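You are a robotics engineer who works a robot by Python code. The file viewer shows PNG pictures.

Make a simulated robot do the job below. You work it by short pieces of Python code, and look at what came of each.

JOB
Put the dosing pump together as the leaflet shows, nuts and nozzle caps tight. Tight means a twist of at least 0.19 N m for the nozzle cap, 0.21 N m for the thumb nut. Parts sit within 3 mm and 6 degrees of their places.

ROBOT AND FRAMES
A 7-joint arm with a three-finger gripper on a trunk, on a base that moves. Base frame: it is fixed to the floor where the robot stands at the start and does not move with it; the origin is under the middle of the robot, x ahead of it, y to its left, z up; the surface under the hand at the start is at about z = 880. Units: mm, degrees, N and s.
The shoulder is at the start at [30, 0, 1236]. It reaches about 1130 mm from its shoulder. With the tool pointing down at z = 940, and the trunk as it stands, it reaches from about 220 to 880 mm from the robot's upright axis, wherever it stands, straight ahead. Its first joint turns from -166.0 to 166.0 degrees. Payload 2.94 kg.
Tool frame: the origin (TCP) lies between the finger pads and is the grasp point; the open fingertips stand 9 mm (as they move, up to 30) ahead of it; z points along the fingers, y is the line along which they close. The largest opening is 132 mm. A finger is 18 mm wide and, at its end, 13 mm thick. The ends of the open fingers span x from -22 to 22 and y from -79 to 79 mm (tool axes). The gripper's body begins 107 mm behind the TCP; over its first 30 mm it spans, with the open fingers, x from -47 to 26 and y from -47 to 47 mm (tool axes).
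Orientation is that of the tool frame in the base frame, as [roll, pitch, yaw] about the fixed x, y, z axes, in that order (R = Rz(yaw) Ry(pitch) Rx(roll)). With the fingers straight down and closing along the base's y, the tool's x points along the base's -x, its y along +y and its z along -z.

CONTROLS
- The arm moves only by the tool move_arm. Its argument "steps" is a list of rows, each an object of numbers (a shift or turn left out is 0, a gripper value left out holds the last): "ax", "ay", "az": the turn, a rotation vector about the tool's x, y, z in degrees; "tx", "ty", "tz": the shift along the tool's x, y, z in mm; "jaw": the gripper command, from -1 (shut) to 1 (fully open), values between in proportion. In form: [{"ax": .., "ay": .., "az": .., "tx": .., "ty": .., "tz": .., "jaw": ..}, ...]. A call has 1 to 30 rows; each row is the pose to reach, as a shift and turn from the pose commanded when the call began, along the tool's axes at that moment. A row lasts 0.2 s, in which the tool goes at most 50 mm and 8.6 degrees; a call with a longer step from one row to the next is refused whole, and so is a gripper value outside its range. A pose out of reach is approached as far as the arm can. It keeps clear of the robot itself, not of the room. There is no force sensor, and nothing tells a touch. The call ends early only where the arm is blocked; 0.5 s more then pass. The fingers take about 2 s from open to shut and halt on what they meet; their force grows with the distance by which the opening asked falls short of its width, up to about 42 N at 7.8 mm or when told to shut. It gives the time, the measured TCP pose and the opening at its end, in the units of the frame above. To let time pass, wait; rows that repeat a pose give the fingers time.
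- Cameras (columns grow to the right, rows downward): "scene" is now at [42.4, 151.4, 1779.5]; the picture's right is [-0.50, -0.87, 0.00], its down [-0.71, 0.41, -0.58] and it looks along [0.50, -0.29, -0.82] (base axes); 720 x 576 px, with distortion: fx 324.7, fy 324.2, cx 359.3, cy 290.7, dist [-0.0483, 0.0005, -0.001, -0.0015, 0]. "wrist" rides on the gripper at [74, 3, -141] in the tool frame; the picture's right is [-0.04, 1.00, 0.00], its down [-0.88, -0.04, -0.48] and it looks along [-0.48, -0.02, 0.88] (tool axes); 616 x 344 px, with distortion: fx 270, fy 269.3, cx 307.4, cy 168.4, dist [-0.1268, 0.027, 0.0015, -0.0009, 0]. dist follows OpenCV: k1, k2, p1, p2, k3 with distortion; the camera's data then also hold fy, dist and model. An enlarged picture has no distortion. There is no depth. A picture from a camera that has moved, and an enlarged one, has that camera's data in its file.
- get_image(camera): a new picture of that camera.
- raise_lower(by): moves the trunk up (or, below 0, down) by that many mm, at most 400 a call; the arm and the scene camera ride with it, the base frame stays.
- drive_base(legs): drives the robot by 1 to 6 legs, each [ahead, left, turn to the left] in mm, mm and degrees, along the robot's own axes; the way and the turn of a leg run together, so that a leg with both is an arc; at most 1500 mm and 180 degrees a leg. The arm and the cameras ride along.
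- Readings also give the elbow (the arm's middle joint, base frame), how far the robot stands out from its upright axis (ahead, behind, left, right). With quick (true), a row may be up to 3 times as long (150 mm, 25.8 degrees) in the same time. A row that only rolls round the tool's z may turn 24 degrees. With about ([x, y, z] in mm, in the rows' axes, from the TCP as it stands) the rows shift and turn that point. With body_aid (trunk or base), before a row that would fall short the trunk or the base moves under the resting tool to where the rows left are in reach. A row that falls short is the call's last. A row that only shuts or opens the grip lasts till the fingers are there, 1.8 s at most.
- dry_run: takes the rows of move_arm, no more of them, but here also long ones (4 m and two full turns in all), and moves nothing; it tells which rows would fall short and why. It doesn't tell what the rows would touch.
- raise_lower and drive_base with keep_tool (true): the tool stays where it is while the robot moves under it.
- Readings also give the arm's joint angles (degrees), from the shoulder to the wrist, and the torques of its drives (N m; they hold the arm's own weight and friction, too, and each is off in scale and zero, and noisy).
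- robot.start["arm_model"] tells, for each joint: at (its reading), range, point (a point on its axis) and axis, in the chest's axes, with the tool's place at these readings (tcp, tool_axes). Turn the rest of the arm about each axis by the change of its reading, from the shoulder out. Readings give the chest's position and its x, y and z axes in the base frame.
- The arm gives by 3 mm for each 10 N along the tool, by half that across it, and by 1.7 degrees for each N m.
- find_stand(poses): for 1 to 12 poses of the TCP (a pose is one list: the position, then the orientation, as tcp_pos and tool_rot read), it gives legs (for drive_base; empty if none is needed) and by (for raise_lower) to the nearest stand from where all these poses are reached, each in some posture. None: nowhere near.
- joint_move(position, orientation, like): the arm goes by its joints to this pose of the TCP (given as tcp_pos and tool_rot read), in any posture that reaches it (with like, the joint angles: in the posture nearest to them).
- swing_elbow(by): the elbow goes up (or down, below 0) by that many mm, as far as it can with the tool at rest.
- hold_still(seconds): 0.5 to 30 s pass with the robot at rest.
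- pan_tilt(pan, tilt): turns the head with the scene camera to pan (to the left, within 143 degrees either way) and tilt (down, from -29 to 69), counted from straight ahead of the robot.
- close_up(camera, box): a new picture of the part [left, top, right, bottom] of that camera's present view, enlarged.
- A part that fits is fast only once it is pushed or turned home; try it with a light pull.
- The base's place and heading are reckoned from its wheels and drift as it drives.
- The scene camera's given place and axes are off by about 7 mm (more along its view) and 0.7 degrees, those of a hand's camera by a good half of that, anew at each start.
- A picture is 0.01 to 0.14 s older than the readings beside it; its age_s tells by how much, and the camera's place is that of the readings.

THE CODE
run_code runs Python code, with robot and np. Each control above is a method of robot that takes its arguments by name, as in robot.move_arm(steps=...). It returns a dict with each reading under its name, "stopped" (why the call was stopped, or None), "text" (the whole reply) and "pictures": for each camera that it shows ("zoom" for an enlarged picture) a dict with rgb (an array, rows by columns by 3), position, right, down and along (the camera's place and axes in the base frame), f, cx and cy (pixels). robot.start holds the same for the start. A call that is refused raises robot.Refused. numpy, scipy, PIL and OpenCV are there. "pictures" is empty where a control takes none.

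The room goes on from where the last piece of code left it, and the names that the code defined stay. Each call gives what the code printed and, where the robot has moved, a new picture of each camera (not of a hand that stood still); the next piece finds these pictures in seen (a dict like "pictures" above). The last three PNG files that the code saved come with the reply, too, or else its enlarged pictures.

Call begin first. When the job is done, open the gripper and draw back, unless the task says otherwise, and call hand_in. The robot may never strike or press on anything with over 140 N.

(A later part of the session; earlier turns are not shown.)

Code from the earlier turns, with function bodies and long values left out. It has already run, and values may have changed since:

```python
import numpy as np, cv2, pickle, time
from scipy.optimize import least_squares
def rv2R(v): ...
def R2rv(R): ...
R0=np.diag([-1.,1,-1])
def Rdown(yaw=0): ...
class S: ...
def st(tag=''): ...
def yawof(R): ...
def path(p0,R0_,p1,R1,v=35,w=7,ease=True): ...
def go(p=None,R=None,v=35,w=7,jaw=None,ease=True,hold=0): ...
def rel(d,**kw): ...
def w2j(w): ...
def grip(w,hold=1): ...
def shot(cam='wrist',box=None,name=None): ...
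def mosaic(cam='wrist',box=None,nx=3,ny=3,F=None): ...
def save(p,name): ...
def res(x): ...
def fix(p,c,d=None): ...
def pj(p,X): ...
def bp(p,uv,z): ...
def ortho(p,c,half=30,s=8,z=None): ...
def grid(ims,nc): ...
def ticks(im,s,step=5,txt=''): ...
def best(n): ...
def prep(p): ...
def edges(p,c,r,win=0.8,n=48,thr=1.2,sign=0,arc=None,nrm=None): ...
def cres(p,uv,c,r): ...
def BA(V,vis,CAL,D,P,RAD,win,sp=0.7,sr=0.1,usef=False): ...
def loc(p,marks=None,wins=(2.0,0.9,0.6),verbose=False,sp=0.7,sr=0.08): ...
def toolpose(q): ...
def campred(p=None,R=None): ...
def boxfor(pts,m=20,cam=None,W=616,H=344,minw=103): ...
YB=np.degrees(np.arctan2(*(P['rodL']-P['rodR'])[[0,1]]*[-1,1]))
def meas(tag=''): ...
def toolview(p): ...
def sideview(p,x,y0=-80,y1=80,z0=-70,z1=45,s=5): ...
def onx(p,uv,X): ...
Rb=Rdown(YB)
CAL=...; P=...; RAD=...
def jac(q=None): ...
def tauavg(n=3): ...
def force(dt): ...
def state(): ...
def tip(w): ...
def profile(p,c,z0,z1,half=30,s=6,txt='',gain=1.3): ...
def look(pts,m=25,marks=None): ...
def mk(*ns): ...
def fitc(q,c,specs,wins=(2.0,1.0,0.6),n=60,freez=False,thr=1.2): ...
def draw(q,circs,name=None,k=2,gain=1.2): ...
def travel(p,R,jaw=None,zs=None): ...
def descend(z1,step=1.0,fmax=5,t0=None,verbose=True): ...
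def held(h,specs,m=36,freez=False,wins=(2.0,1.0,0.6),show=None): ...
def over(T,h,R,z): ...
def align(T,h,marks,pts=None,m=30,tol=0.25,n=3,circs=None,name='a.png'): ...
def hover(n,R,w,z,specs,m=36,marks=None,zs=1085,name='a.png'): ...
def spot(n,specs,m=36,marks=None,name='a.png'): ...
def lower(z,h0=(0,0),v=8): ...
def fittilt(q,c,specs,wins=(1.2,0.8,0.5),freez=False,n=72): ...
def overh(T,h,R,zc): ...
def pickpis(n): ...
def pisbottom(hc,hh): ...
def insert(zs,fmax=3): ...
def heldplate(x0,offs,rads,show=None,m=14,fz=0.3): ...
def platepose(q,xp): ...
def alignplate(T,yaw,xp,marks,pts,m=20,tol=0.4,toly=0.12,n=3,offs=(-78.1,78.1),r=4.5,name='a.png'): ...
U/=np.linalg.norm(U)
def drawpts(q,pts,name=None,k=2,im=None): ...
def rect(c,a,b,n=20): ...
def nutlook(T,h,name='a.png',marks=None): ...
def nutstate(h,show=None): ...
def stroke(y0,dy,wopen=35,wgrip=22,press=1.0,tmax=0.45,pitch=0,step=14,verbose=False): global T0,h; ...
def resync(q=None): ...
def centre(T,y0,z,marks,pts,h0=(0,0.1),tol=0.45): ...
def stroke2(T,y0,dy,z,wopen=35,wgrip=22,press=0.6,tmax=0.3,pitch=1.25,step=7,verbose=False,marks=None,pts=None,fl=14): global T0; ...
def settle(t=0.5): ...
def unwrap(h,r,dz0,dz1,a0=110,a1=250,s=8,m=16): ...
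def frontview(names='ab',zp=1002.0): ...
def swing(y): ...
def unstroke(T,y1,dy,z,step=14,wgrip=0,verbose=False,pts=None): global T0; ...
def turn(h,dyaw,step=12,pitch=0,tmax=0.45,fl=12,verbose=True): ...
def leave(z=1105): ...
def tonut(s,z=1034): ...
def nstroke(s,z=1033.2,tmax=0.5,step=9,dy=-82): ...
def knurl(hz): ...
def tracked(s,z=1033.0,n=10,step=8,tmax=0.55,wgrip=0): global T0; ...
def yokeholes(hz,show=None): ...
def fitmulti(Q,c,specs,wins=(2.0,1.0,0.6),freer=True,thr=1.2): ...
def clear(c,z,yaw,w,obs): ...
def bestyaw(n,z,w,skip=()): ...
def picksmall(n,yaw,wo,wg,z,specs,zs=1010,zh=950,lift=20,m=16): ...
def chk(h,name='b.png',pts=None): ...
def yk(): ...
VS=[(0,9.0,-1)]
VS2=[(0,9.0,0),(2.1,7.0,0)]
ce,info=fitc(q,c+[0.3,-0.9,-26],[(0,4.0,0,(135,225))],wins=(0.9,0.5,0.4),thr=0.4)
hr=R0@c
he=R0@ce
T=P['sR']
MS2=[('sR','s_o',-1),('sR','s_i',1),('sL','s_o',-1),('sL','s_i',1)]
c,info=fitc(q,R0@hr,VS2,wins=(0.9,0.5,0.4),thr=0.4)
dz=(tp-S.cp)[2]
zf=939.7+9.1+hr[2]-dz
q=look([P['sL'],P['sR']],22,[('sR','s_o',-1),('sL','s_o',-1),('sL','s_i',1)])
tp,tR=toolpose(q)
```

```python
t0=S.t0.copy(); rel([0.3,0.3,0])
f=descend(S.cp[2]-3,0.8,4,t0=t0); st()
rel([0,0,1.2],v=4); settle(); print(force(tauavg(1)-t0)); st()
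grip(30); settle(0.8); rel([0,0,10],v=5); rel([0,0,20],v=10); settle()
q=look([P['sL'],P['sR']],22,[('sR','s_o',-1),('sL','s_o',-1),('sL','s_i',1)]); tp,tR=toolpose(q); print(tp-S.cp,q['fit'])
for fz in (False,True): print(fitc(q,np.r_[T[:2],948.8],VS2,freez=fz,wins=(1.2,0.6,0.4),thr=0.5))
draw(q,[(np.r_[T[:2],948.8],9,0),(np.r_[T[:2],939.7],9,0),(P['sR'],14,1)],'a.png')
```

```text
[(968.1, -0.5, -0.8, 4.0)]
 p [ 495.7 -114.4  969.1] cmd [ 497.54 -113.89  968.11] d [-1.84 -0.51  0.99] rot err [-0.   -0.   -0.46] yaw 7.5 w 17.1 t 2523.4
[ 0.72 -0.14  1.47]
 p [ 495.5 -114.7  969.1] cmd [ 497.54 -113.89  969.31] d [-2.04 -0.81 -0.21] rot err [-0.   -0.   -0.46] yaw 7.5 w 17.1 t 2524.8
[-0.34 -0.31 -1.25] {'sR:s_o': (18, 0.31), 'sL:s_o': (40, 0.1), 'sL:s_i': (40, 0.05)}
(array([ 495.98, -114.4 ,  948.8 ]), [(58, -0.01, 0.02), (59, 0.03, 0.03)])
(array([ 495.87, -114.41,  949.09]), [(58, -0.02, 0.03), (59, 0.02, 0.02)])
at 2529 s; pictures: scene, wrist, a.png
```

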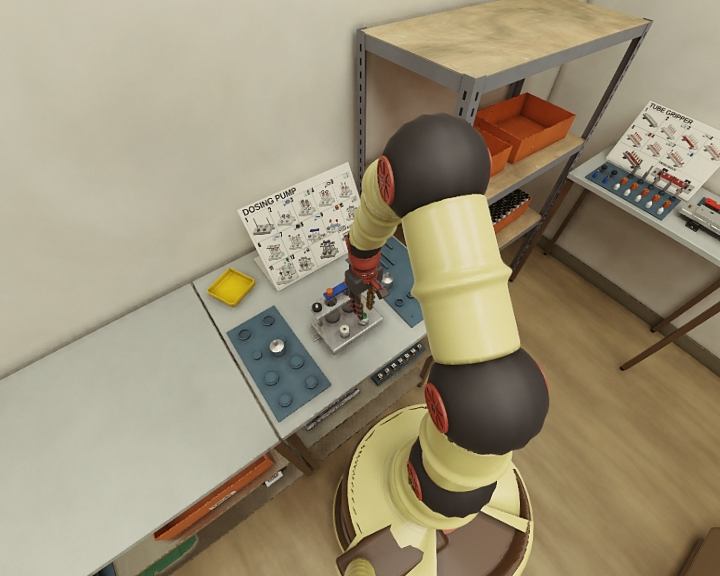

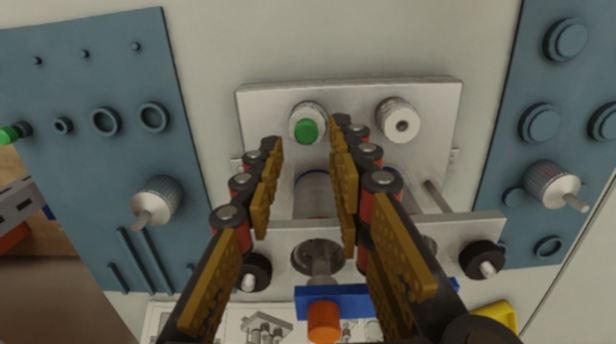

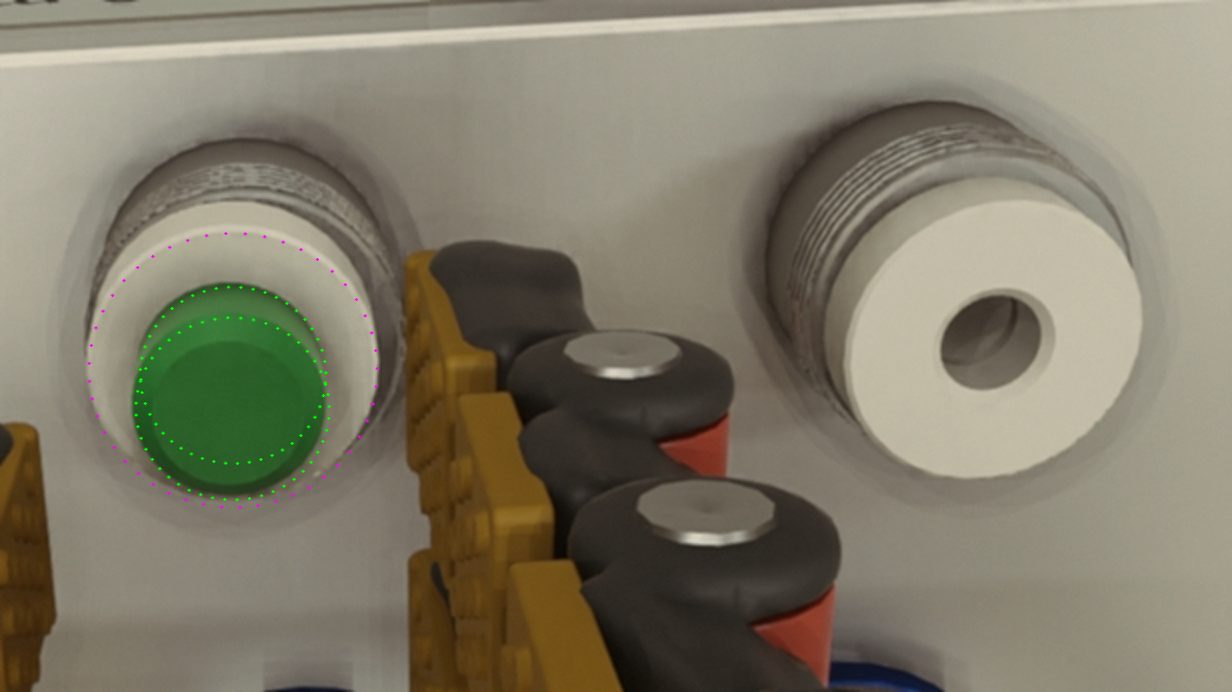

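```python
P['vR']=np.array([495.95,-114.4,948.9]); RAD['v_o']=9.0
travel([480,-220,1060],Rb,zs=1060)
h=picksmall('valveB',YB,28,12,933,VS,zs=1040,zh=970,lift=28,m=18)
q=S.hq; c,info=fitc(q,R0@np.array([h[0]*0.3,0.3,h[2]]),VS2,wins=(1.0,0.5,0.4),thr=0.4); print(R0@c,info)
c2,info=fitc(q,c,VS2,wins=(0.5,0.4),thr=0.4,freez=True); print(R0@c2,info)
draw(q,[(c,9.0),(c+[0,0,2.1],7.0),(c-[0,0,9.1],9.0),(c-[0,0,25.7],4.0)],'a.png',gain=1.8)
```

```text
valveB at [ 533.14 -418.8   913.47] moved [-0.83  0.68  0.  ] [(47, 0.01, 0.01)] true-cmd [-4.47 -0.13  0.03] in tool [-3.68  0.47 56.56]
valveB at [ 532.76 -418.65  913.47] moved [-1.21  0.84  0.  ] [(51, -0.03, 0.03)] true-cmd [-3.62 -0.74 -1.53] in tool [ 0.88  0.86 24.  ]
[(937.0, -0.1, -0.3, -0.6), (935.0, 0.0, -0.2, -0.7), (933.5, 0.2, 0.0, -0.8)]
valveB at [ 534.14 -419.98  913.47] moved [ 0.17 -0.49  0.  ] [(55, 0.03, 0.03)] true-cmd [-2.39 -1.31 -0.26] in tool [-0.05 -0.53 19.79]
 p [ 533.4 -419.   933.2] cmd [ 536.43 -418.15  933.53] d [-3.03 -0.85 -0.33] rot err [ 0.    0.   -0.36] yaw 7.6 w 17.2 t 2548.1
F [-0.38 -0.03 -0.1 ]
held [ 0.18 -1.71 19.55] [(27, 0.02, 0.15)]
held [-3.51 -0.25 29.  ] [(37, -0.01, 0.09)]
[ 0.24  0.2  19.55] [(53, -0.0, 0.02), (60, 0.01, 0.02)]
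[ 0.27  0.21 19.48] [(53, -0.01, 0.02), (60, 0.01, 0.01)]
at 2552 s; pictures: scene, wrist, b.png, a.png
```

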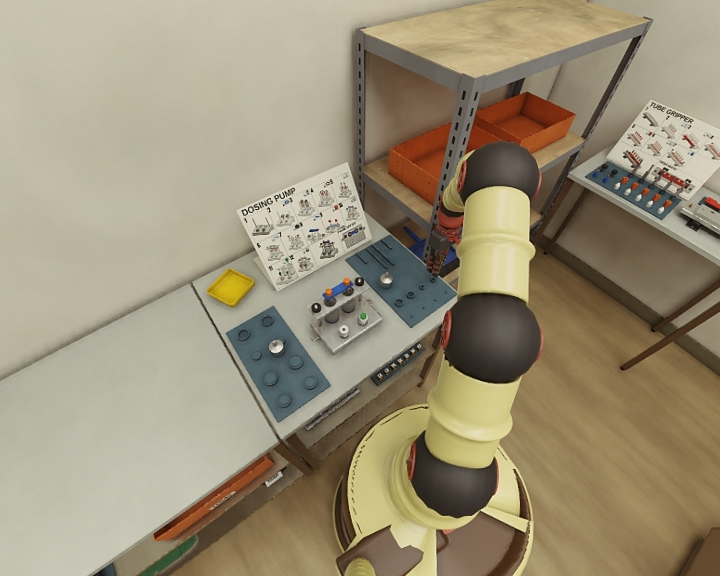

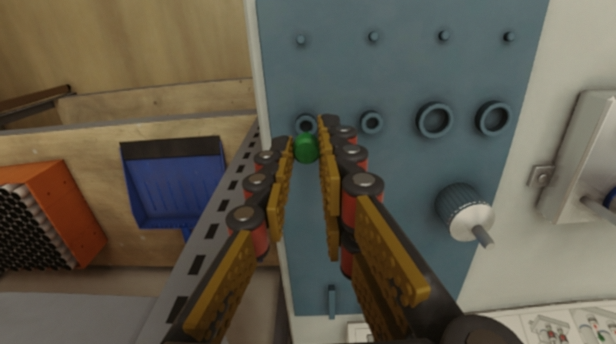

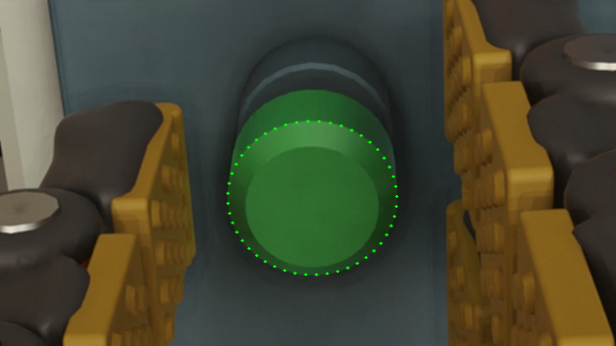

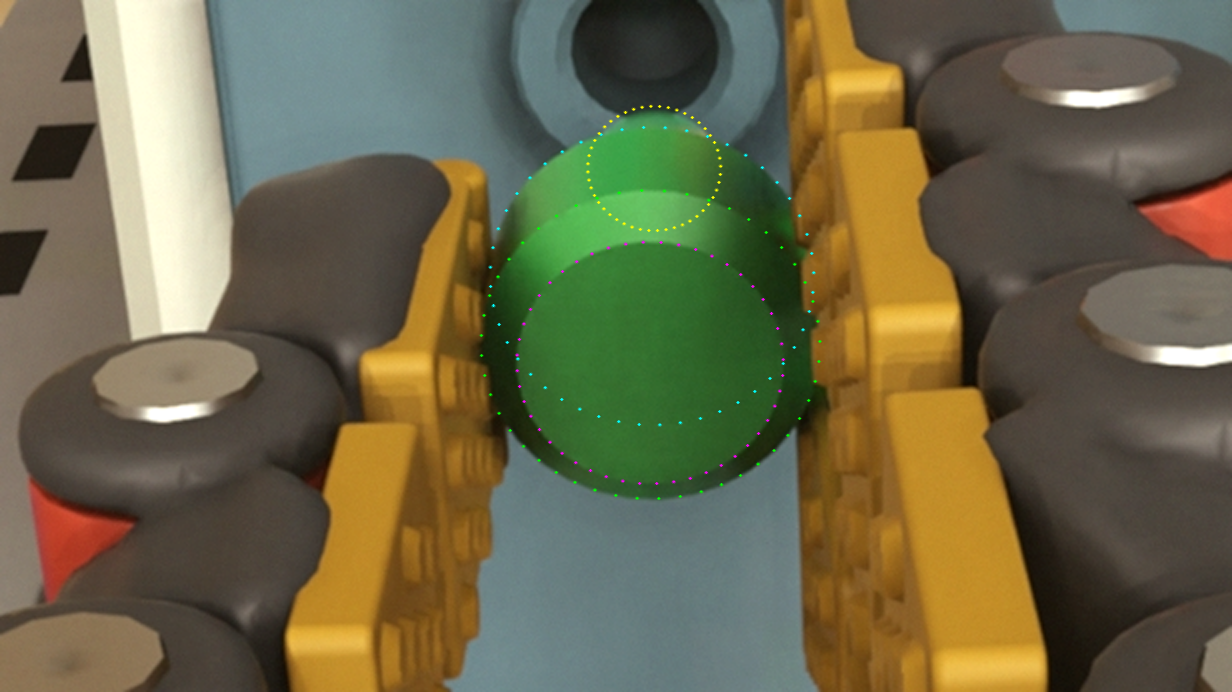

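```python
hr=R0@c; he=hr+[-0.15,-0.05,25.7]
travel([480,-220,1060],Rb,zs=1060)
T=P['sL']; MS3=[('vR','v_o',1),('sL','s_o',-1),('sL','s_i',1)]
travel(overh(T,he,Rb,962),Rb,zs=1050)
q=align(T,he,MS3,[P['sL'],P['vR']],22,circs=[(0,4),(26,9.0)],tol=0.6,name='b.png')
rel([0,0,-16],v=8,hold=1)
q=align(T,he,MS3[:2],[P['sL'],P['vR']],22,circs=[(0,4),(26,9.0)],tol=0.6,name='a.png')
st()
```

```text
part at [485.17 -41.13 961.2 ] err [ 1.83 -0.37] true-cmd [-1.77  0.35 -0.8 ] tilt [ 0.03  0.07 -0.3 ] marks 3
part at [486.44 -41.5  960.75] err [0.56 0.  ] true-cmd [-2.39  0.38 -1.25] tilt [-0.02  0.01 -0.3 ] marks 3
{'vR:v_o': (33, 0.02), 'sL:s_o': (26, 0.06), 'sL:s_i': (36, 0.06)}
part at [486.97 -41.35 945.87] err [ 0.03 -0.15] true-cmd [-1.73  0.49 -0.13] tilt [ 0.03  0.16 -0.3 ] marks 2
{'vR:v_o': (33, 0.03), 'sL:s_o': (21, 0.05)}
 p [487.8 -42.  992.5] cmd [488.94 -42.01 991.25] d [-1.14  0.01  1.25] rot err [-0.1  -0.01 -0.36] yaw 7.6 w 17.2 t 2564.5
at 2565 s; pictures: scene, wrist, b.png, a.png
```

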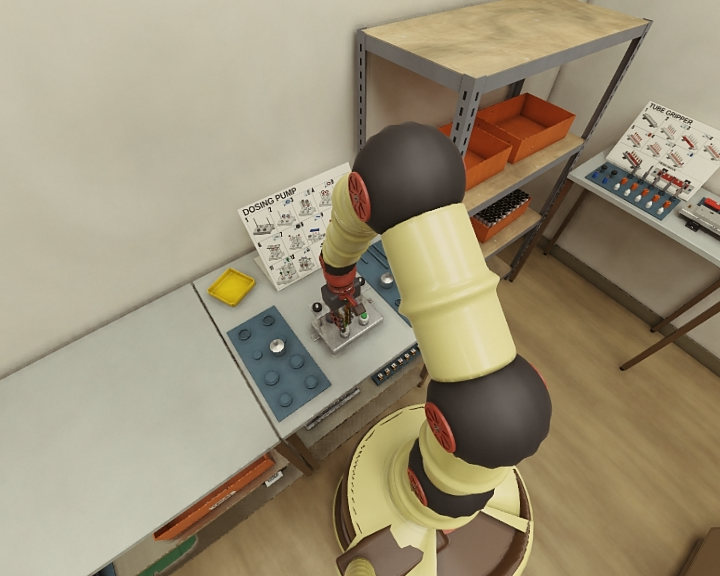

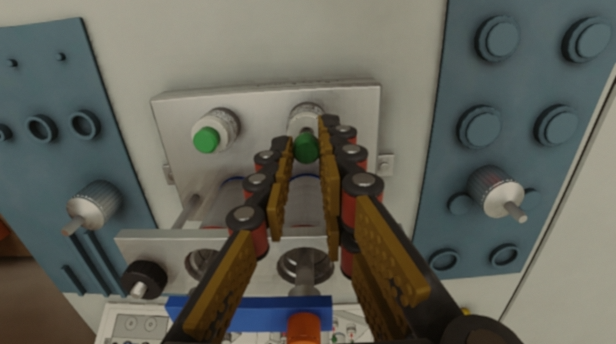

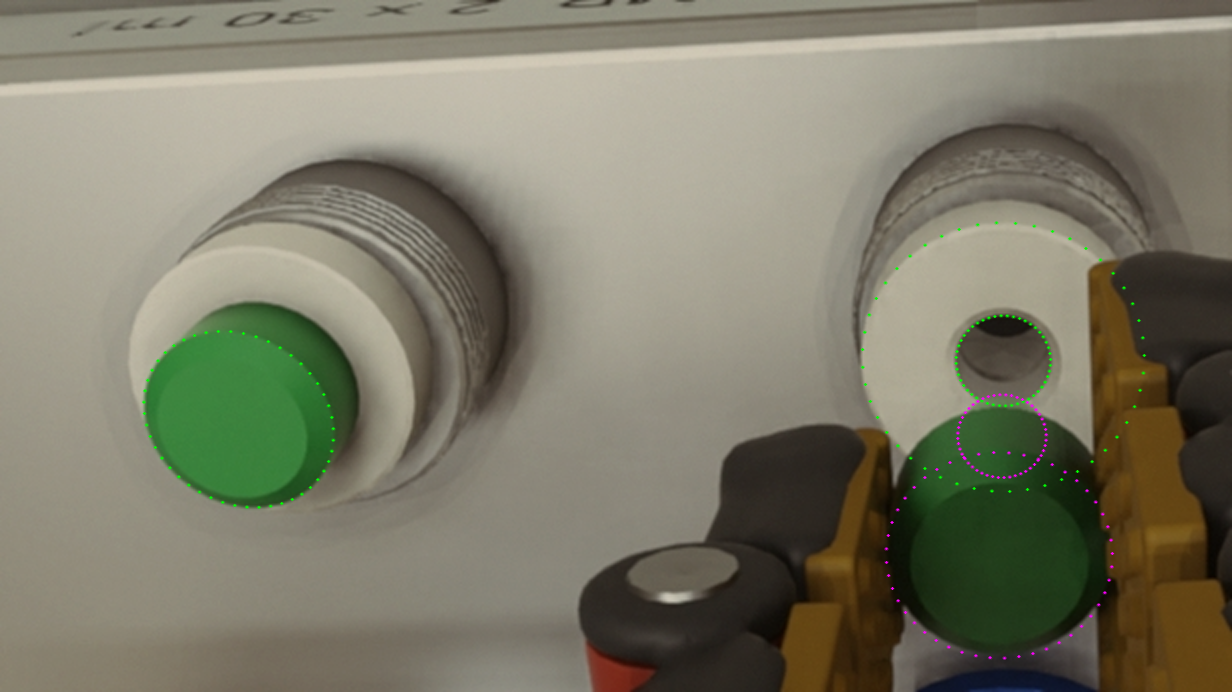

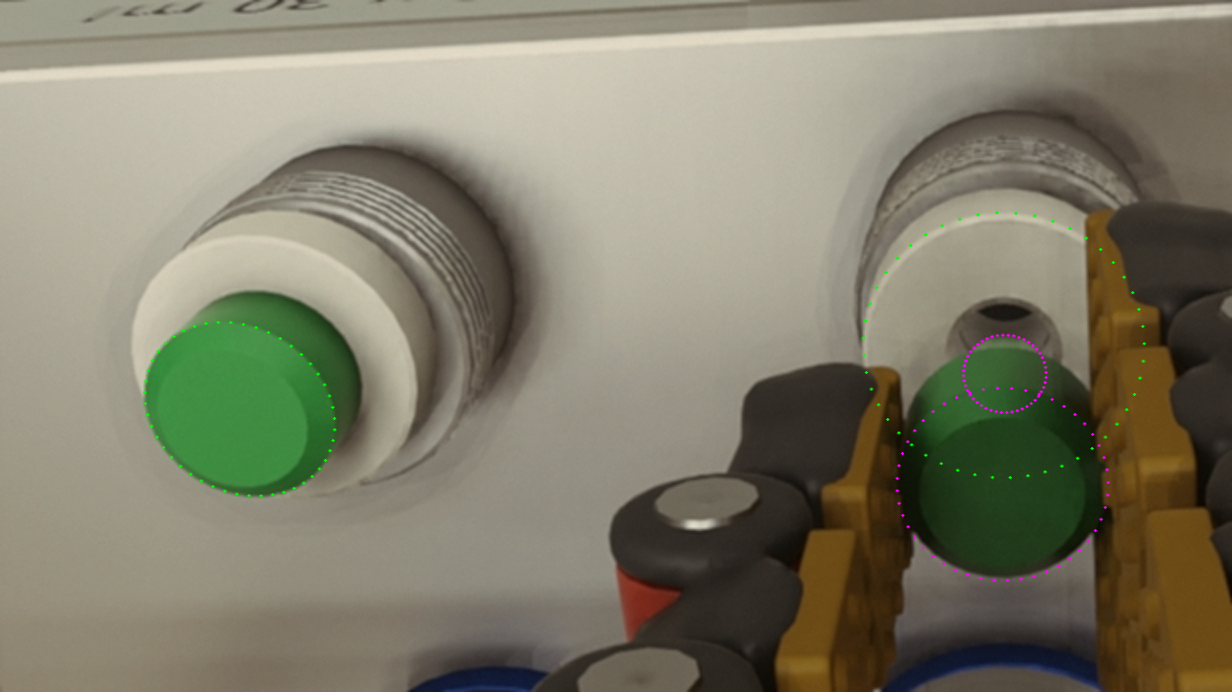

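```python
f=insert([(983,1.0),(970,1.5),(965.5,0.8)],fmax=3); st(); t0=S.t0.copy()
if S.p[2]<970.5:
    rel([0,0,1.2],v=4); settle(); print(force(tauavg(1)-t0)); st()
    grip(30); settle(0.8); rel([0,0,10],v=5); rel([0,0,20],v=10); settle()
q=look([P['sL'],P['vR']],22,MS3[:2]); tp,tR=toolpose(q); print(tp-S.cp,q['fit'])
for fz in (False,True): print(fitc(q,np.r_[T[:2],948.8],VS2,freez=fz,wins=(1.2,0.6,0.4),thr=0.5))
draw(q,[(np.r_[T[:2],948.8],9,0),(np.r_[T[:2],939.7],9,0),(P['sL'],14,1)],'a.png')
```

```text
[(990.2, 0.2, 0.0, -1.1), (989.2, 0.0, -0.4, 0.0), (988.2, 0.1, -0.1, 0.2), (987.2, 0.3, 0.0, 0.4), (986.2, 0.1, -0.6, -0.3), (985.2, -0.3, 0.0, 0.0), (984.2, 0.2, 0.2, -0.7), (983.2, 0.2, 0.0, -0.6), (983.0, 0.2, -0.3, -0.7)]
[(981.5, 0.2, 0.0, -0.0), (980.0, 0.2, -0.1, -0.3), (978.5, 0.2, 0.2, -0.6), (977.0, 0.4, -0.1, -0.6), (975.5, 0.3, -0.1, -0.4), (974.0, 0.3, -0.3, -1.3), (972.5, 0.5, -0.1, -0.8), (971.0, 0.2, 0.1, -0.1), (970.0, -1.6, -0.0, 1.4)]
[(969.2, -1.3, -0.3, 3.2)]
 p [488.2 -41.3 969.5] cmd [488.94 -42.01 969.2 ] d [-0.74  0.71  0.3 ] rot err [-0.21  0.07 -0.46] yaw 7.5 w 17.2 t 2584.5
[-1.98  0.27  0.81]
 p [488.3 -41.5 969.5] cmd [488.94 -42.01 970.4 ] d [-0.64  0.51 -0.9 ] rot err [-0.13  0.18 -0.46] yaw 7.5 w 17.2 t 2585.8
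[-0.54  0.43 -0.24] {'vR:v_o': (25, 0.16), 'sL:s_o': (23, 0.36)}
(array([485.87, -41.61, 948.8 ]), [(22, 0.03, 0.21), (23, 0.03, 0.12)])
(array([479.94, -42.04, 966.85]), [(37, 0.01, 0.07), (30, 0.04, 0.16)])
at 2590 s; pictures: scene, wrist, a.png
```

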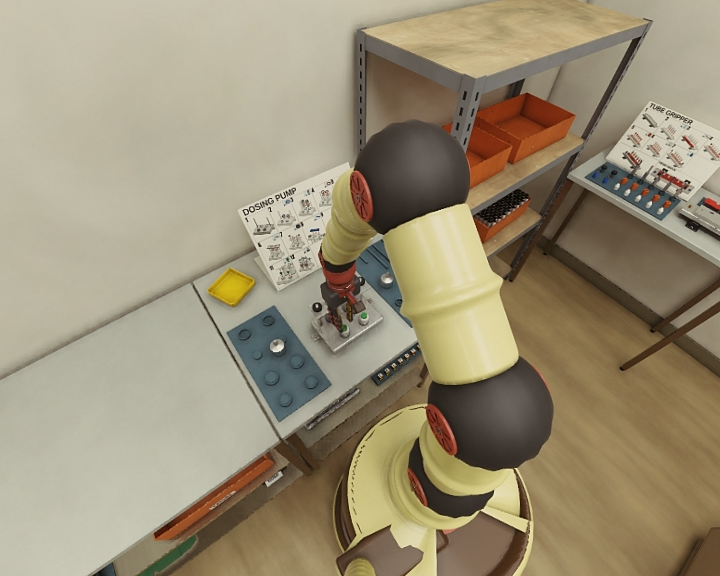

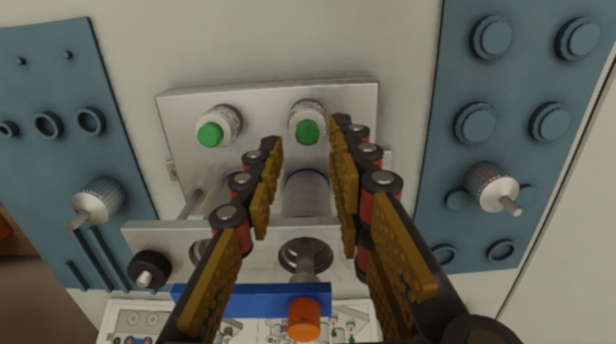

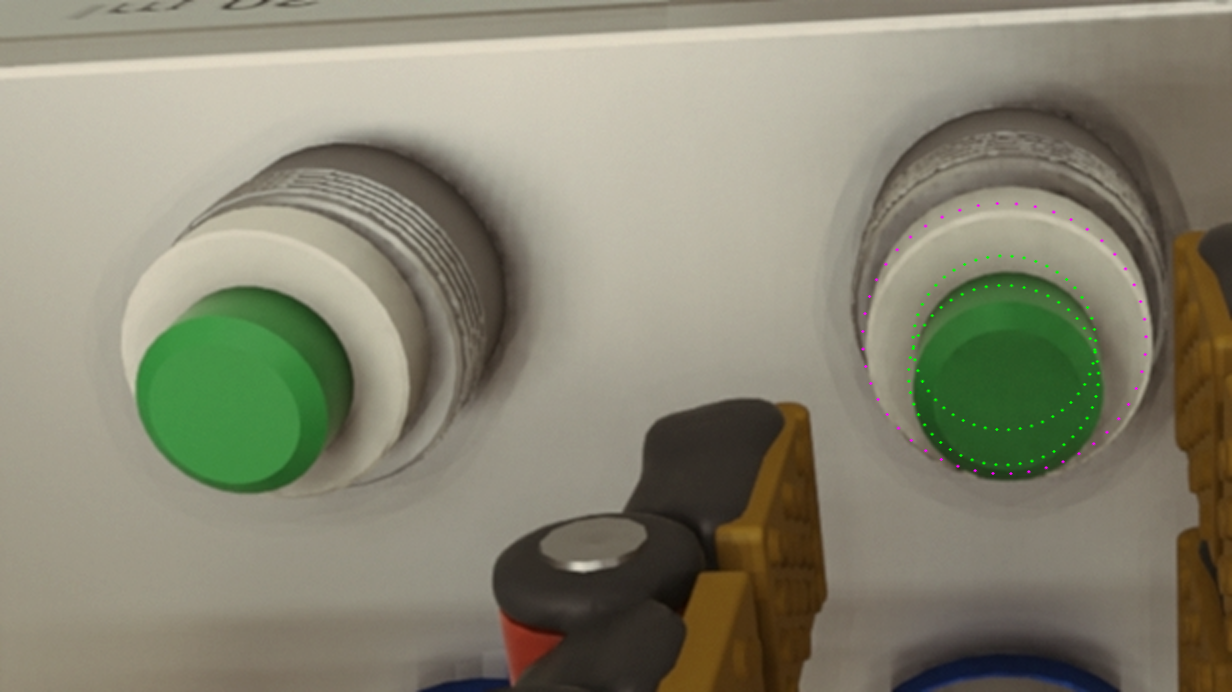

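```python
rel([0,0,40],v=20)
go((425,-87,1045),Rb,jaw=1)
Rt=rv2R(-40*U)@Rb
go((425,-87,1030),Rt,v=20)
go((428,-87,975),Rt,v=15,hold=1); settle(); st()
v=shot('wrist',boxfor([P['sL'],P['vR'],P['portL']-[0,0,12]],26)); q=fix(v,CAL)
C=[]
for n in ('portL','portR'):
    for z,r,k in ((931.5,15.26,0),(939.2,14,1),(948.9,9,2)): C.append((np.r_[P[n][:2],z],r,k))
draw(q,[],'a.png'); draw(q,C,'b.png')
```

```text
p [426.9 -87.2 976.3] cmd [428. -87. 975.] d [-1.1 -0.2  1.3] rot err [-0.01 -0.   -0.24] yaw 7.7 w 132.0 t 2597.9
at 2598 s; pictures: scene, wrist, a.png, b.png
```

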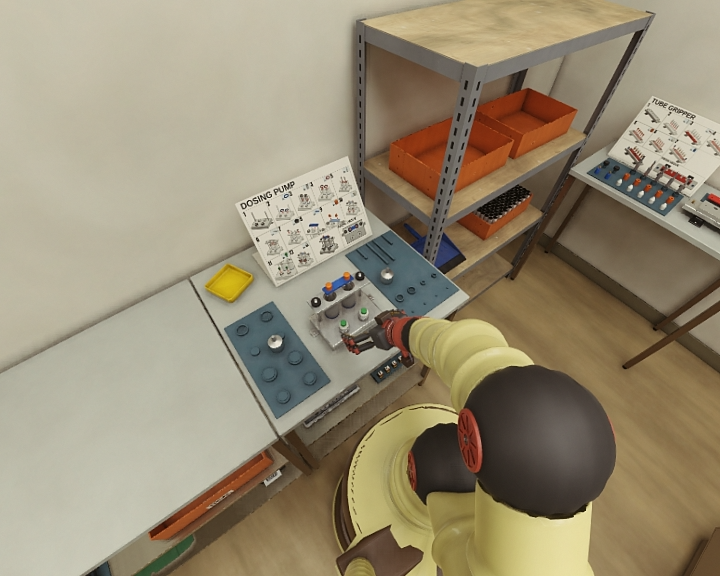

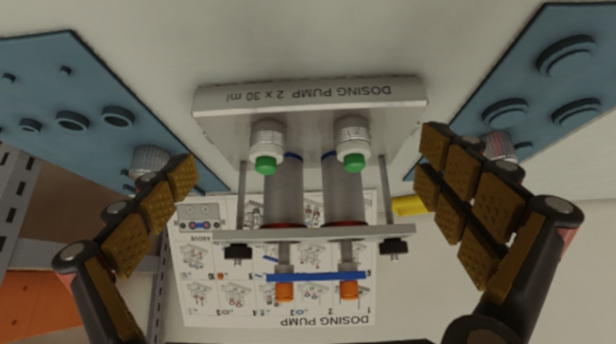

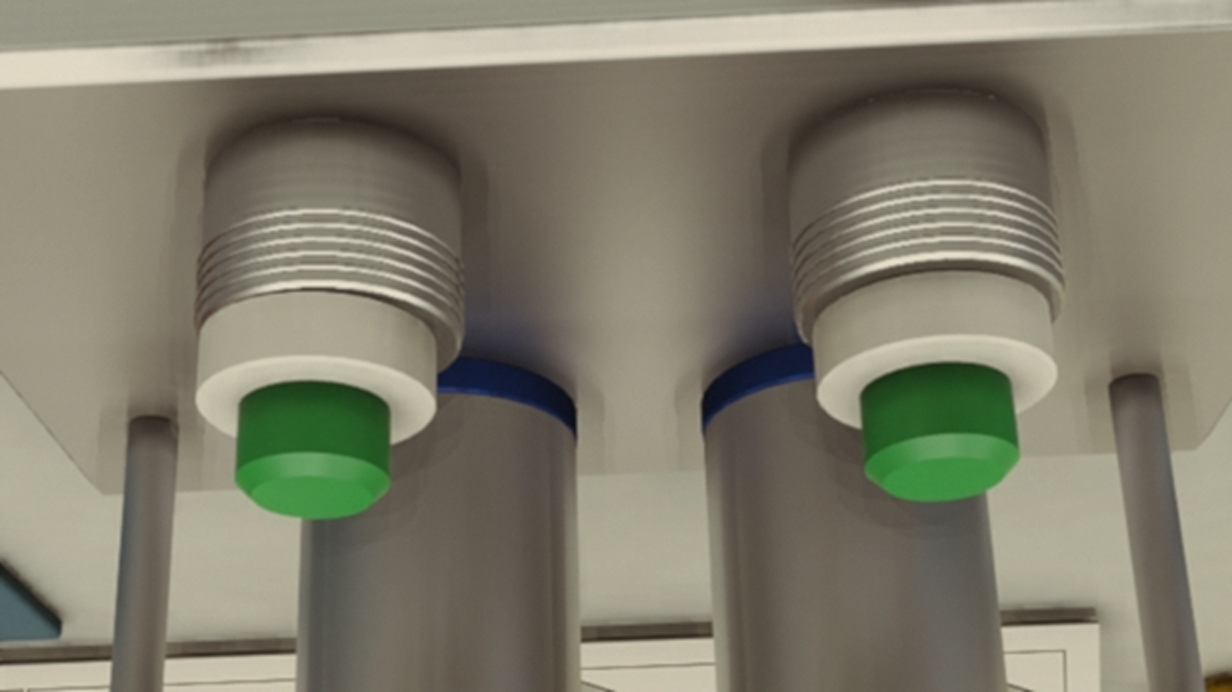

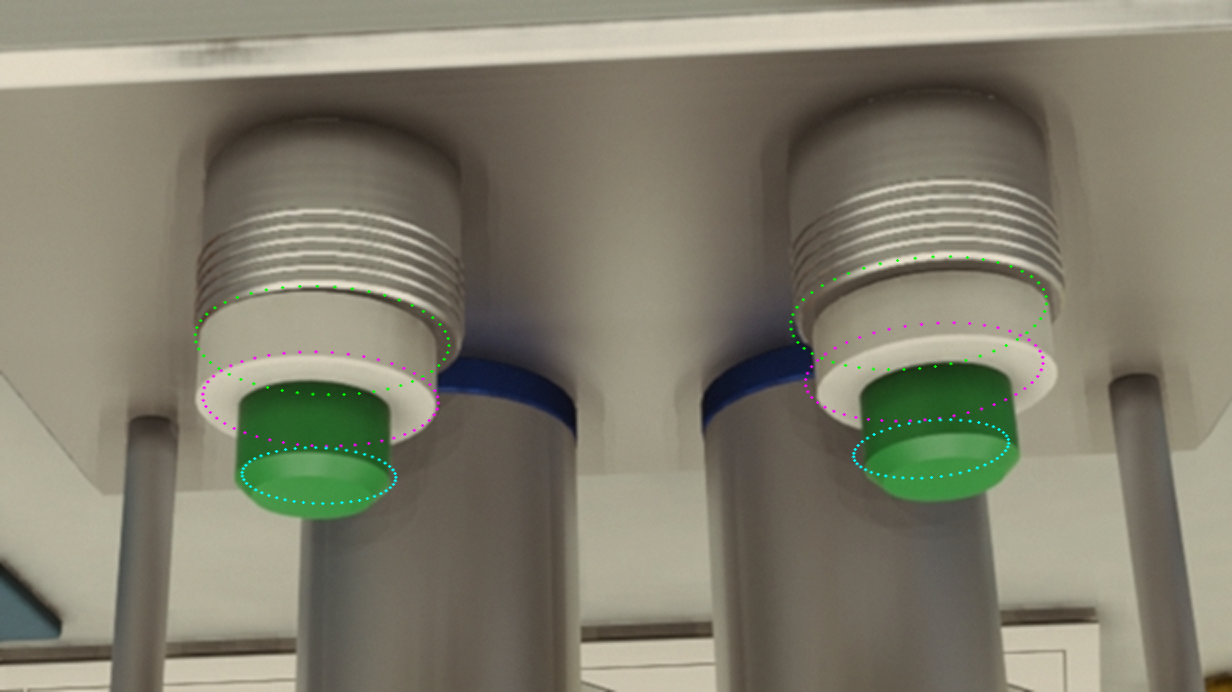

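```python
go((425,-87,1030),Rt,v=20); go((425,-87,1050),Rb,jaw=w2j(54)); settle(1.0)
mid=(P['portL']+P['portR'])/2
P['vL']=np.array([488.0,-41.3,948.9])
V=[]
for yw in (0,35,-35):
    go([mid[0]-12,mid[1],1045],Rdown(YB+yw),v=20,hold=1); settle()
    q=look([P['portL']-[0,0,10],P['portR']-[0,0,10],P['vL'],P['vR']],24); V.append(q)
ims=[]
for q in V:
    out={}
    for n,sp in (('vL',VS2),('vR',VS2),('sL',[(0,14,0)]),('sR',[(0,14,0)])):
        c,info=fitc(q,P[n],sp,wins=(1.6,0.8,0.4),thr=0.5); out[n]=c; print(n,c,info)
    ims.append(draw(q,[(out[n],9 if n[0]=='v' else 14,0) for n in out]+[(P[n]+[0,0,dz],r,1) for n in ('portL','portR') for dz,r in ((0,15.26),(-21.8,15.5))],None))
for im,n in zip(ims,'abc'): save(im,n+'.png')
```

```text
vL [487.87 -41.65 948.9 ] [(46, -0.03, 0.06), (46, 0.03, 0.04)]
vR [ 495.68 -115.07  948.9 ] [(52, -0.04, 0.04), (54, 0.04, 0.04)]
sL [487.03 -41.72 939.2 ] [(39, 0.01, 0.04)]
sR [ 495.36 -114.85  939.1 ] [(50, 0.04, 0.06)]
vL [488.64 -42.07 948.9 ] [(59, -0.01, 0.03), (48, 0.02, 0.04)]
vR [ 496.62 -115.48  948.9 ] [(60, -0.06, 0.07), (60, 0.06, 0.06)]
sL [487.69 -41.98 939.2 ] [(53, 0.07, 0.11)]
sR [ 496.2  -115.23  939.1 ] [(52, 0.05, 0.07)]
vL [488.49 -41.18 948.9 ] [(51, -0.06, 0.06), (55, 0.03, 0.04)]
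vR [ 496.18 -114.55  948.9 ] [(59, -0.03, 0.04), (50, 0.04, 0.04)]
sL [485.86 -41.15 939.2 ] [(38, -0.02, 0.08)]
sR [ 495.81 -114.41  939.1 ] [(54, 0.09, 0.12)]
at 2612 s; pictures: scene, wrist, a.png, b.png, c.png
```

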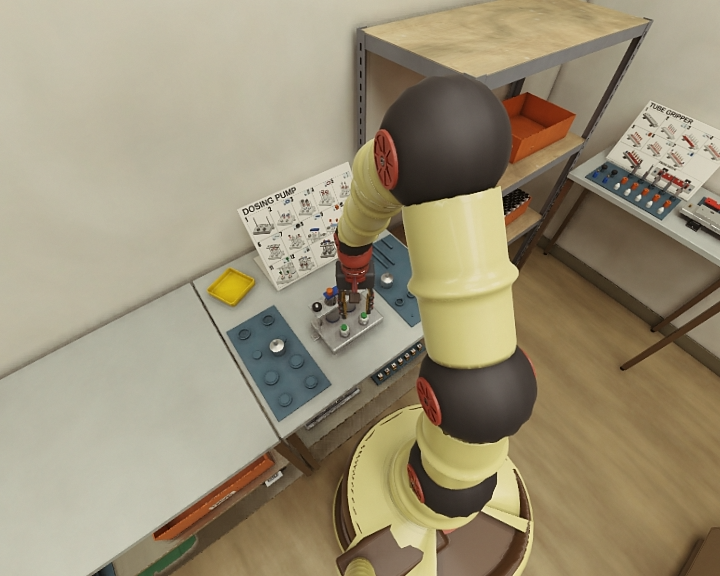

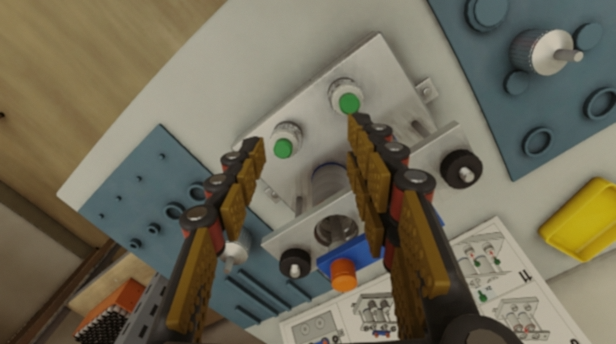

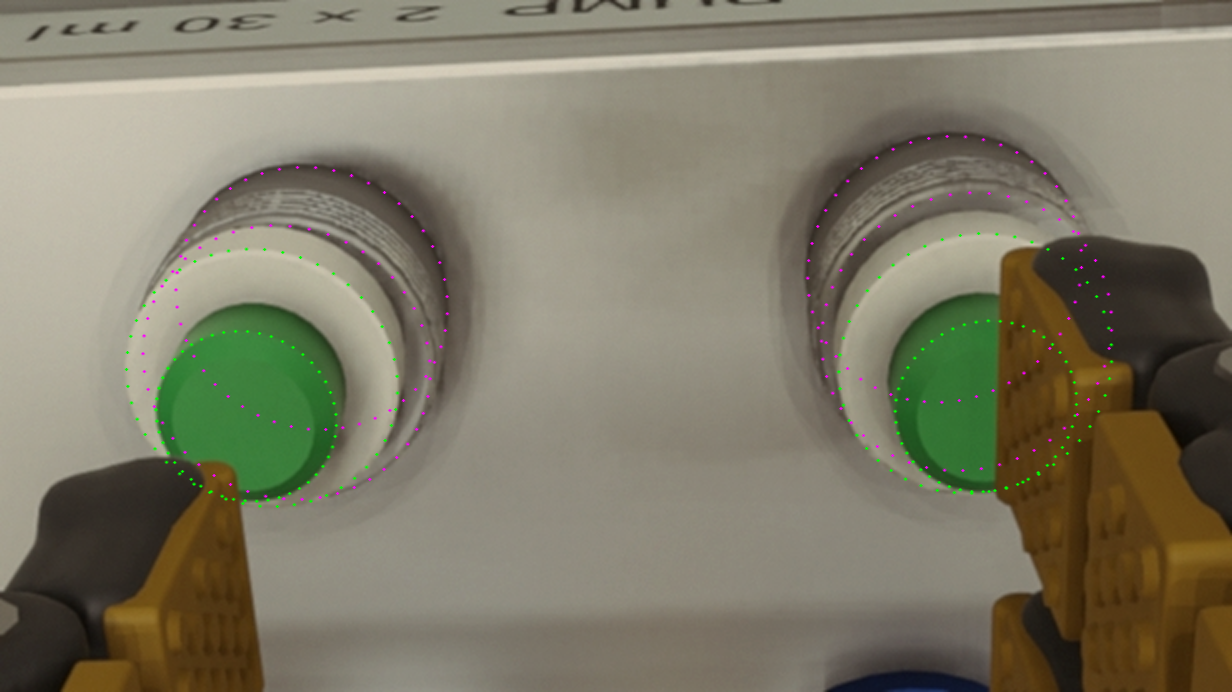

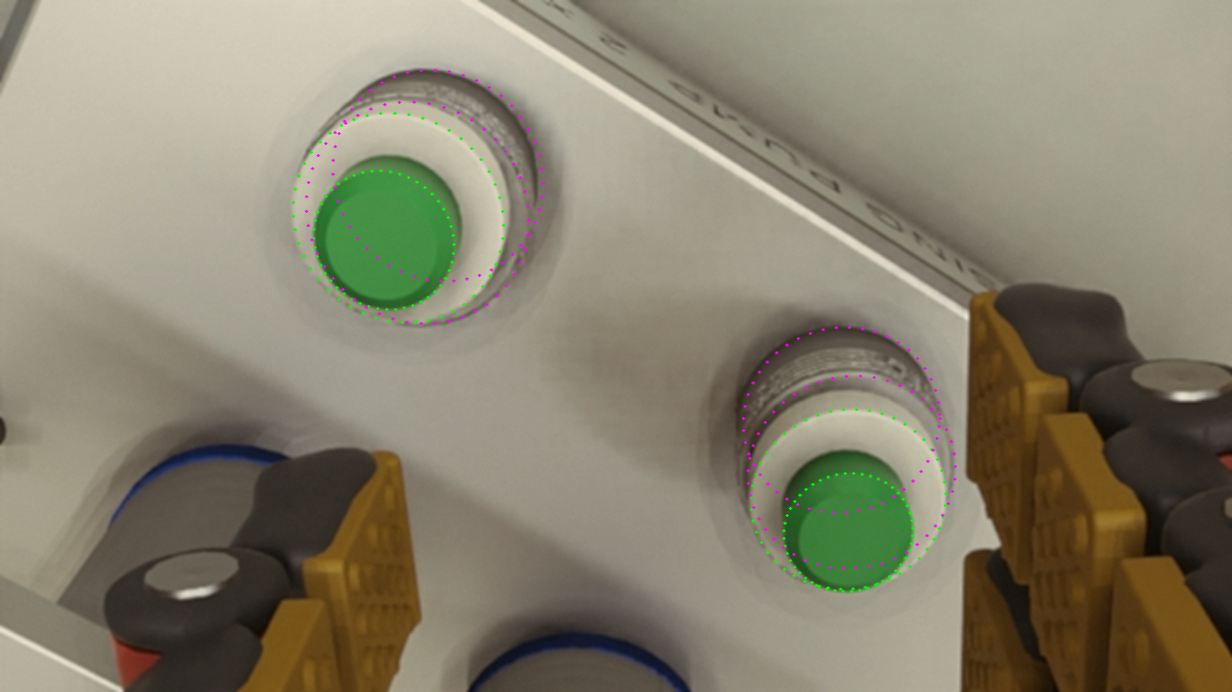

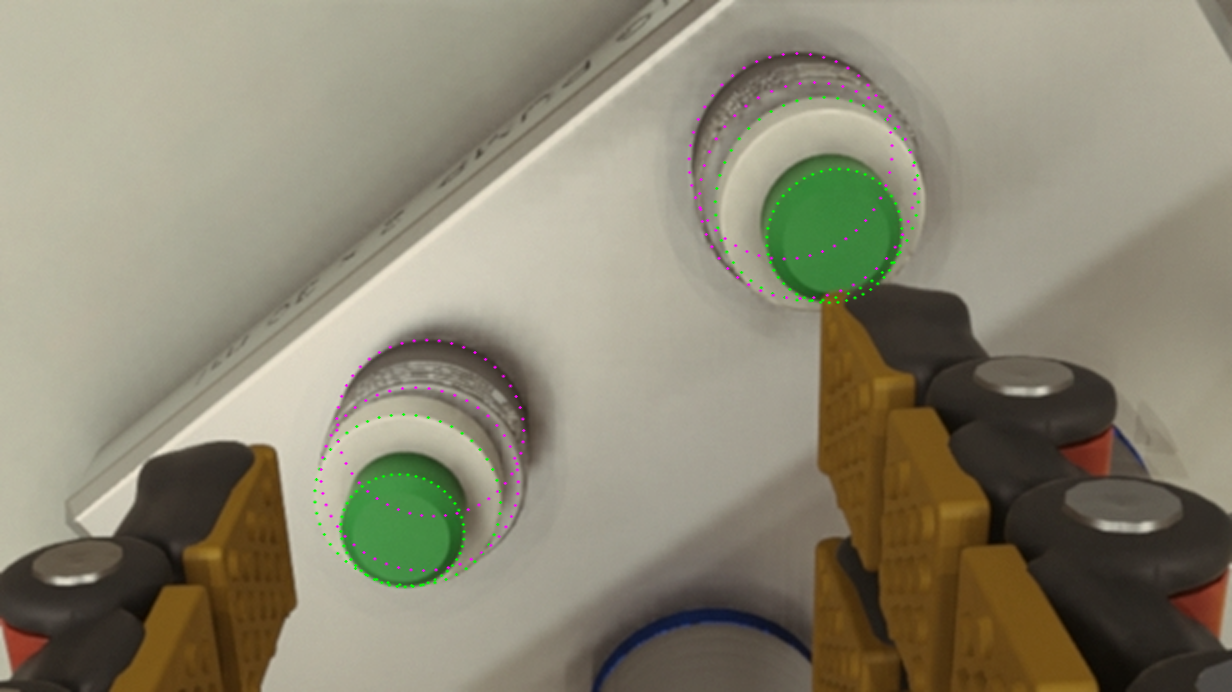

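```python
D=[]
for q in V:
    o={}
    for n in ('portL','portR'):
        d=q['position']-P[n]; a=np.degrees(np.arctan2(d[1],d[0]))
        c,info=fitc(q,np.r_[P[n][:2],909.7],[(0,15.6,1,(a-75,a+75))],wins=(1.2,0.7,0.4),thr=0.6); o[n]=c[:2]-P[n][:2]; print(n,o[n],info)
    off=(o['portL']+o['portR'])/2
    row=[]
    for n,sp in (('vL',VS2),('vR',VS2)):
        c,info=fitc(q,P[n],sp,wins=(1.6,0.8,0.4),thr=0.5); row+=list(c[:2]-off)
    D.append(row)
D=np.array(D); print(D)
```

```text
portL [-0.45 -0.23] [(60, 0.03, 0.07)]
portR [-0.39 -0.07] [(57, 0.04, 0.06)]
portL [ 0.44 -0.76] [(53, 0.01, 0.04)]
portR [ 0.51 -0.65] [(60, 0.03, 0.05)]
portL [0.15 0.54] [(60, 0.03, 0.06)]
portR [0.23 0.58] [(57, 0.02, 0.06)]
[[ 488.29  -41.5   496.1  -114.92]
 [ 488.17  -41.36  496.14 -114.78]
 [ 488.3   -41.74  495.99 -115.11]]
at 2612 s; pictures: none, as the robot has not moved
```

```python
P['vL']=np.r_[D[:,:2].mean(0),948.9]; P['vR']=np.r_[D[:,2:].mean(0),948.9]
src='''
def loc2(p,marks,wins=(1.6,0.8,0.5),sp=0.7,sr=0.08,thr=0.6):
    """marks: (centre, r, sign, half arc facing the camera or None)"""
    d=np.zeros(6); prep(p)
    for win in wins:
        q=fix(p,CAL,d); E=[]
        for c,r,s,ha in marks:
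            v=q['position']-c; a=np.degrees(np.arctan2(v[1],v[0]))
            e=edges(q,c,r,win,n=40,sign=s,thr=thr,arc=None if ha is None else (a-ha,a+ha))
            if len(e)>=10: E.append((c,r,e))
        if not E: q['nmark']=0; q['d']=d; return q
        def f(d):
            q=fix(p,CAL,d); o=np.concatenate([cres(q,e,c,r) for c,r,e in E])/0.3*(0.6/win)**0.7
            return np.r_[np.sign(o)*np.sqrt(np.log1p((o/0.5)**2))*0.5,d/np.array([sp]*3+[sr]*3)]
        d=least_squares(f,d).x
    q=fix(p,CAL,d); q['d']=d; q['nmark']=len(E); q['fit']=[(len(e),round(float(np.median(abs(cres(q,e,c,r)))),2)) for c,r,e in E]
    return q
def mvalve(n): return [(P[n],9.0,0,None),(P[n]+[0,0,2.1],7.0,0,None)]
def mfoot(n,ha=70): return [(np.r_[P[n][:2],909.7],15.6,1,ha)]
def align2(T,h,marks,pts,m=24,tol=0.4,n=3,circs=None,name='a.png',gain=0.9):
    for i in range(n):
        settle(); q=loc2(shot('wrist',boxfor(pts,m)),marks); tp,tR=toolpose(q); c=tp+tR@h; e=(np.array(T)-c)[:2]
        print('part at',c,'err',e,'true-cmd',tp-S.cp,'tilt',R2rv(tR@S.cR.T),q.get('fit'))
        if np.linalg.norm(e)<tol or i==n-1: break
        rel([e[0]*gain,e[1]*gain,0])
    if name: draw(q,[(a[0],a[1],0) for a in marks]+[(c+[0,0,dz],r,1) for dz,r in (circs or [])],name)
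    S.e=tp-S.cp; return q
'''
open('lib12.py','w').write(src); exec(src)
P['nR']=np.array([599.6,-265.4,923.06]); P['nL']=np.array([543.7,156.3,923.06])
NS=[(0,21.08,-1),(29.05,4.05,-1)]
go([mid[0]-12,mid[1],1060],Rb,v=20)
travel([480,-230,1075],Rb,zs=1075)
ok=hover('nR',Rb,56,1000,NS,m=34,zs=1075); print(ok)
print(fitc(S.q_,S.c,NS,freez=True),fitc(S.q_,S.c,NS[:1],freez=True))
draw(S.q_,[(S.c+[0,0,dz],r) for dz,r in ((0,21.08),(29.05,4.05),(-37.5,21.08))],'a.png')
```

```text
nR at [ 598.68 -265.24  923.06] moved [-0.92  0.16  0.  ] [(59, -0.1, 0.1), (60, -0.06, 0.06)] true-cmd [-0.83 -1.38 -0.52] in tool [-0.33  1.58 76.41]
True
(array([ 599.06, -265.2 ,  922.03]), [(60, 0.01, 0.03), (60, -0.04, 0.04)]) (array([ 599.03, -265.19,  922.1 ]), [(60, -0.01, 0.03)])
at 2622 s; pictures: scene, wrist, a.png
```

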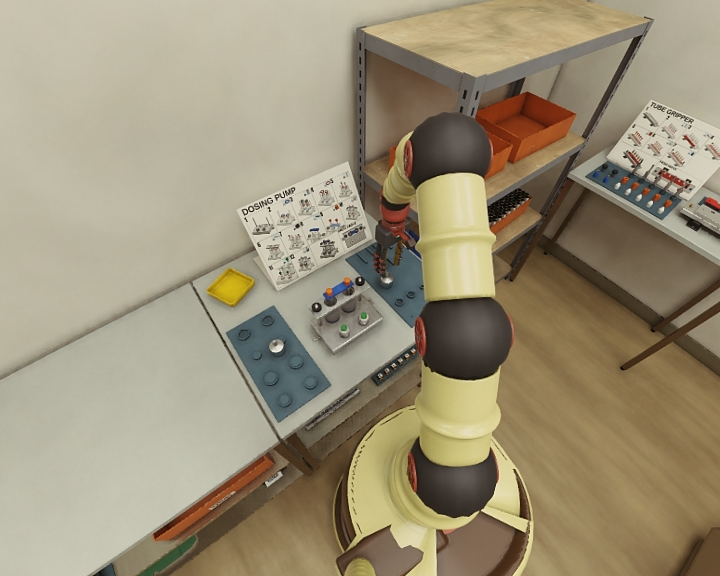

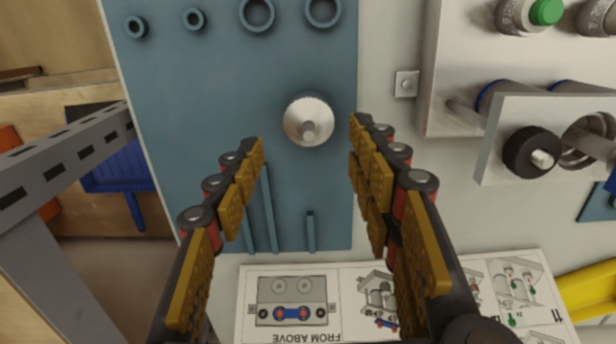

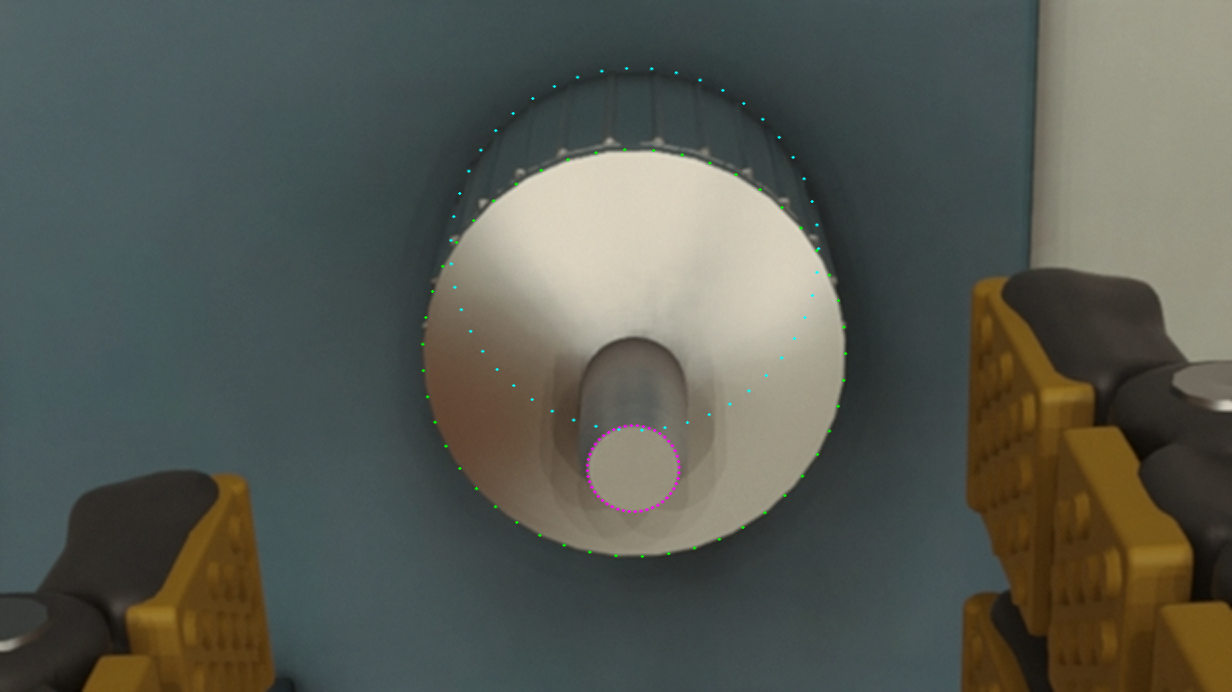

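```python
P['nR'][2]=922.8
h=picksmall('nR',YB,56,36,934.5,NS,zs=1000,zh=975,lift=22,m=30)
print(fittilt(S.hq,R0@h,NS))
q=S.hq; c=R0@h
draw(q,[(c+[0,0,dz],r) for dz,r in ((0,21.08),(29.05,4.05),(-37.3,21.08))],'a.png')
```

```text
nR at [ 598.71 -265.18  922.8 ] moved [-0.89  0.22  0.  ] [(60, 0.11, 0.11), (60, -0.0, 0.02)] true-cmd [-2.34 -0.6  -0.72] in tool [-1.69  0.56 51.48]
nR at [ 599.74 -265.1   922.8 ] moved [0.14 0.3  0.  ] [(58, 0.26, 0.26), (59, 0.06, 0.06)] true-cmd [-2.51 -0.48 -0.4 ] in tool [-1.27 -0.04 17.3 ]
[(938.5, -0.4, -0.3, 0.8), (936.5, -0.2, -0.2, 0.4), (934.9, -0.0, -0.2, 0.2)]
nR at [ 599.28 -265.49  922.8 ] moved [-0.32 -0.09  0.  ] [(55, -0.04, 0.05), (57, -0.02, 0.02)] true-cmd [-1.62  0.06 -2.56] in tool [ 1.07 -0.68  9.53]
 p [ 599.3 -264.   933.9] cmd [ 601.87 -264.73  934.89] d [-2.57  0.73 -0.99] rot err [-0.03  0.2  -0.16] yaw 7.8 w 41.3 t 2633.1
F [-1.12 -0.09 -2.04]
held [ 0.8   0.07 10.53] [(54, 0.08, 0.09), (57, 0.01, 0.02)]
held [ 1.02  0.08 10.14] [(54, 0.02, 0.04), (57, -0.0, 0.02)]
(array([ -0.97,   0.08, -10.16,   0.02,  -0.11]), 0.018774646796323236, 136)
at 2638 s; pictures: scene, wrist, b.png, a.png
```

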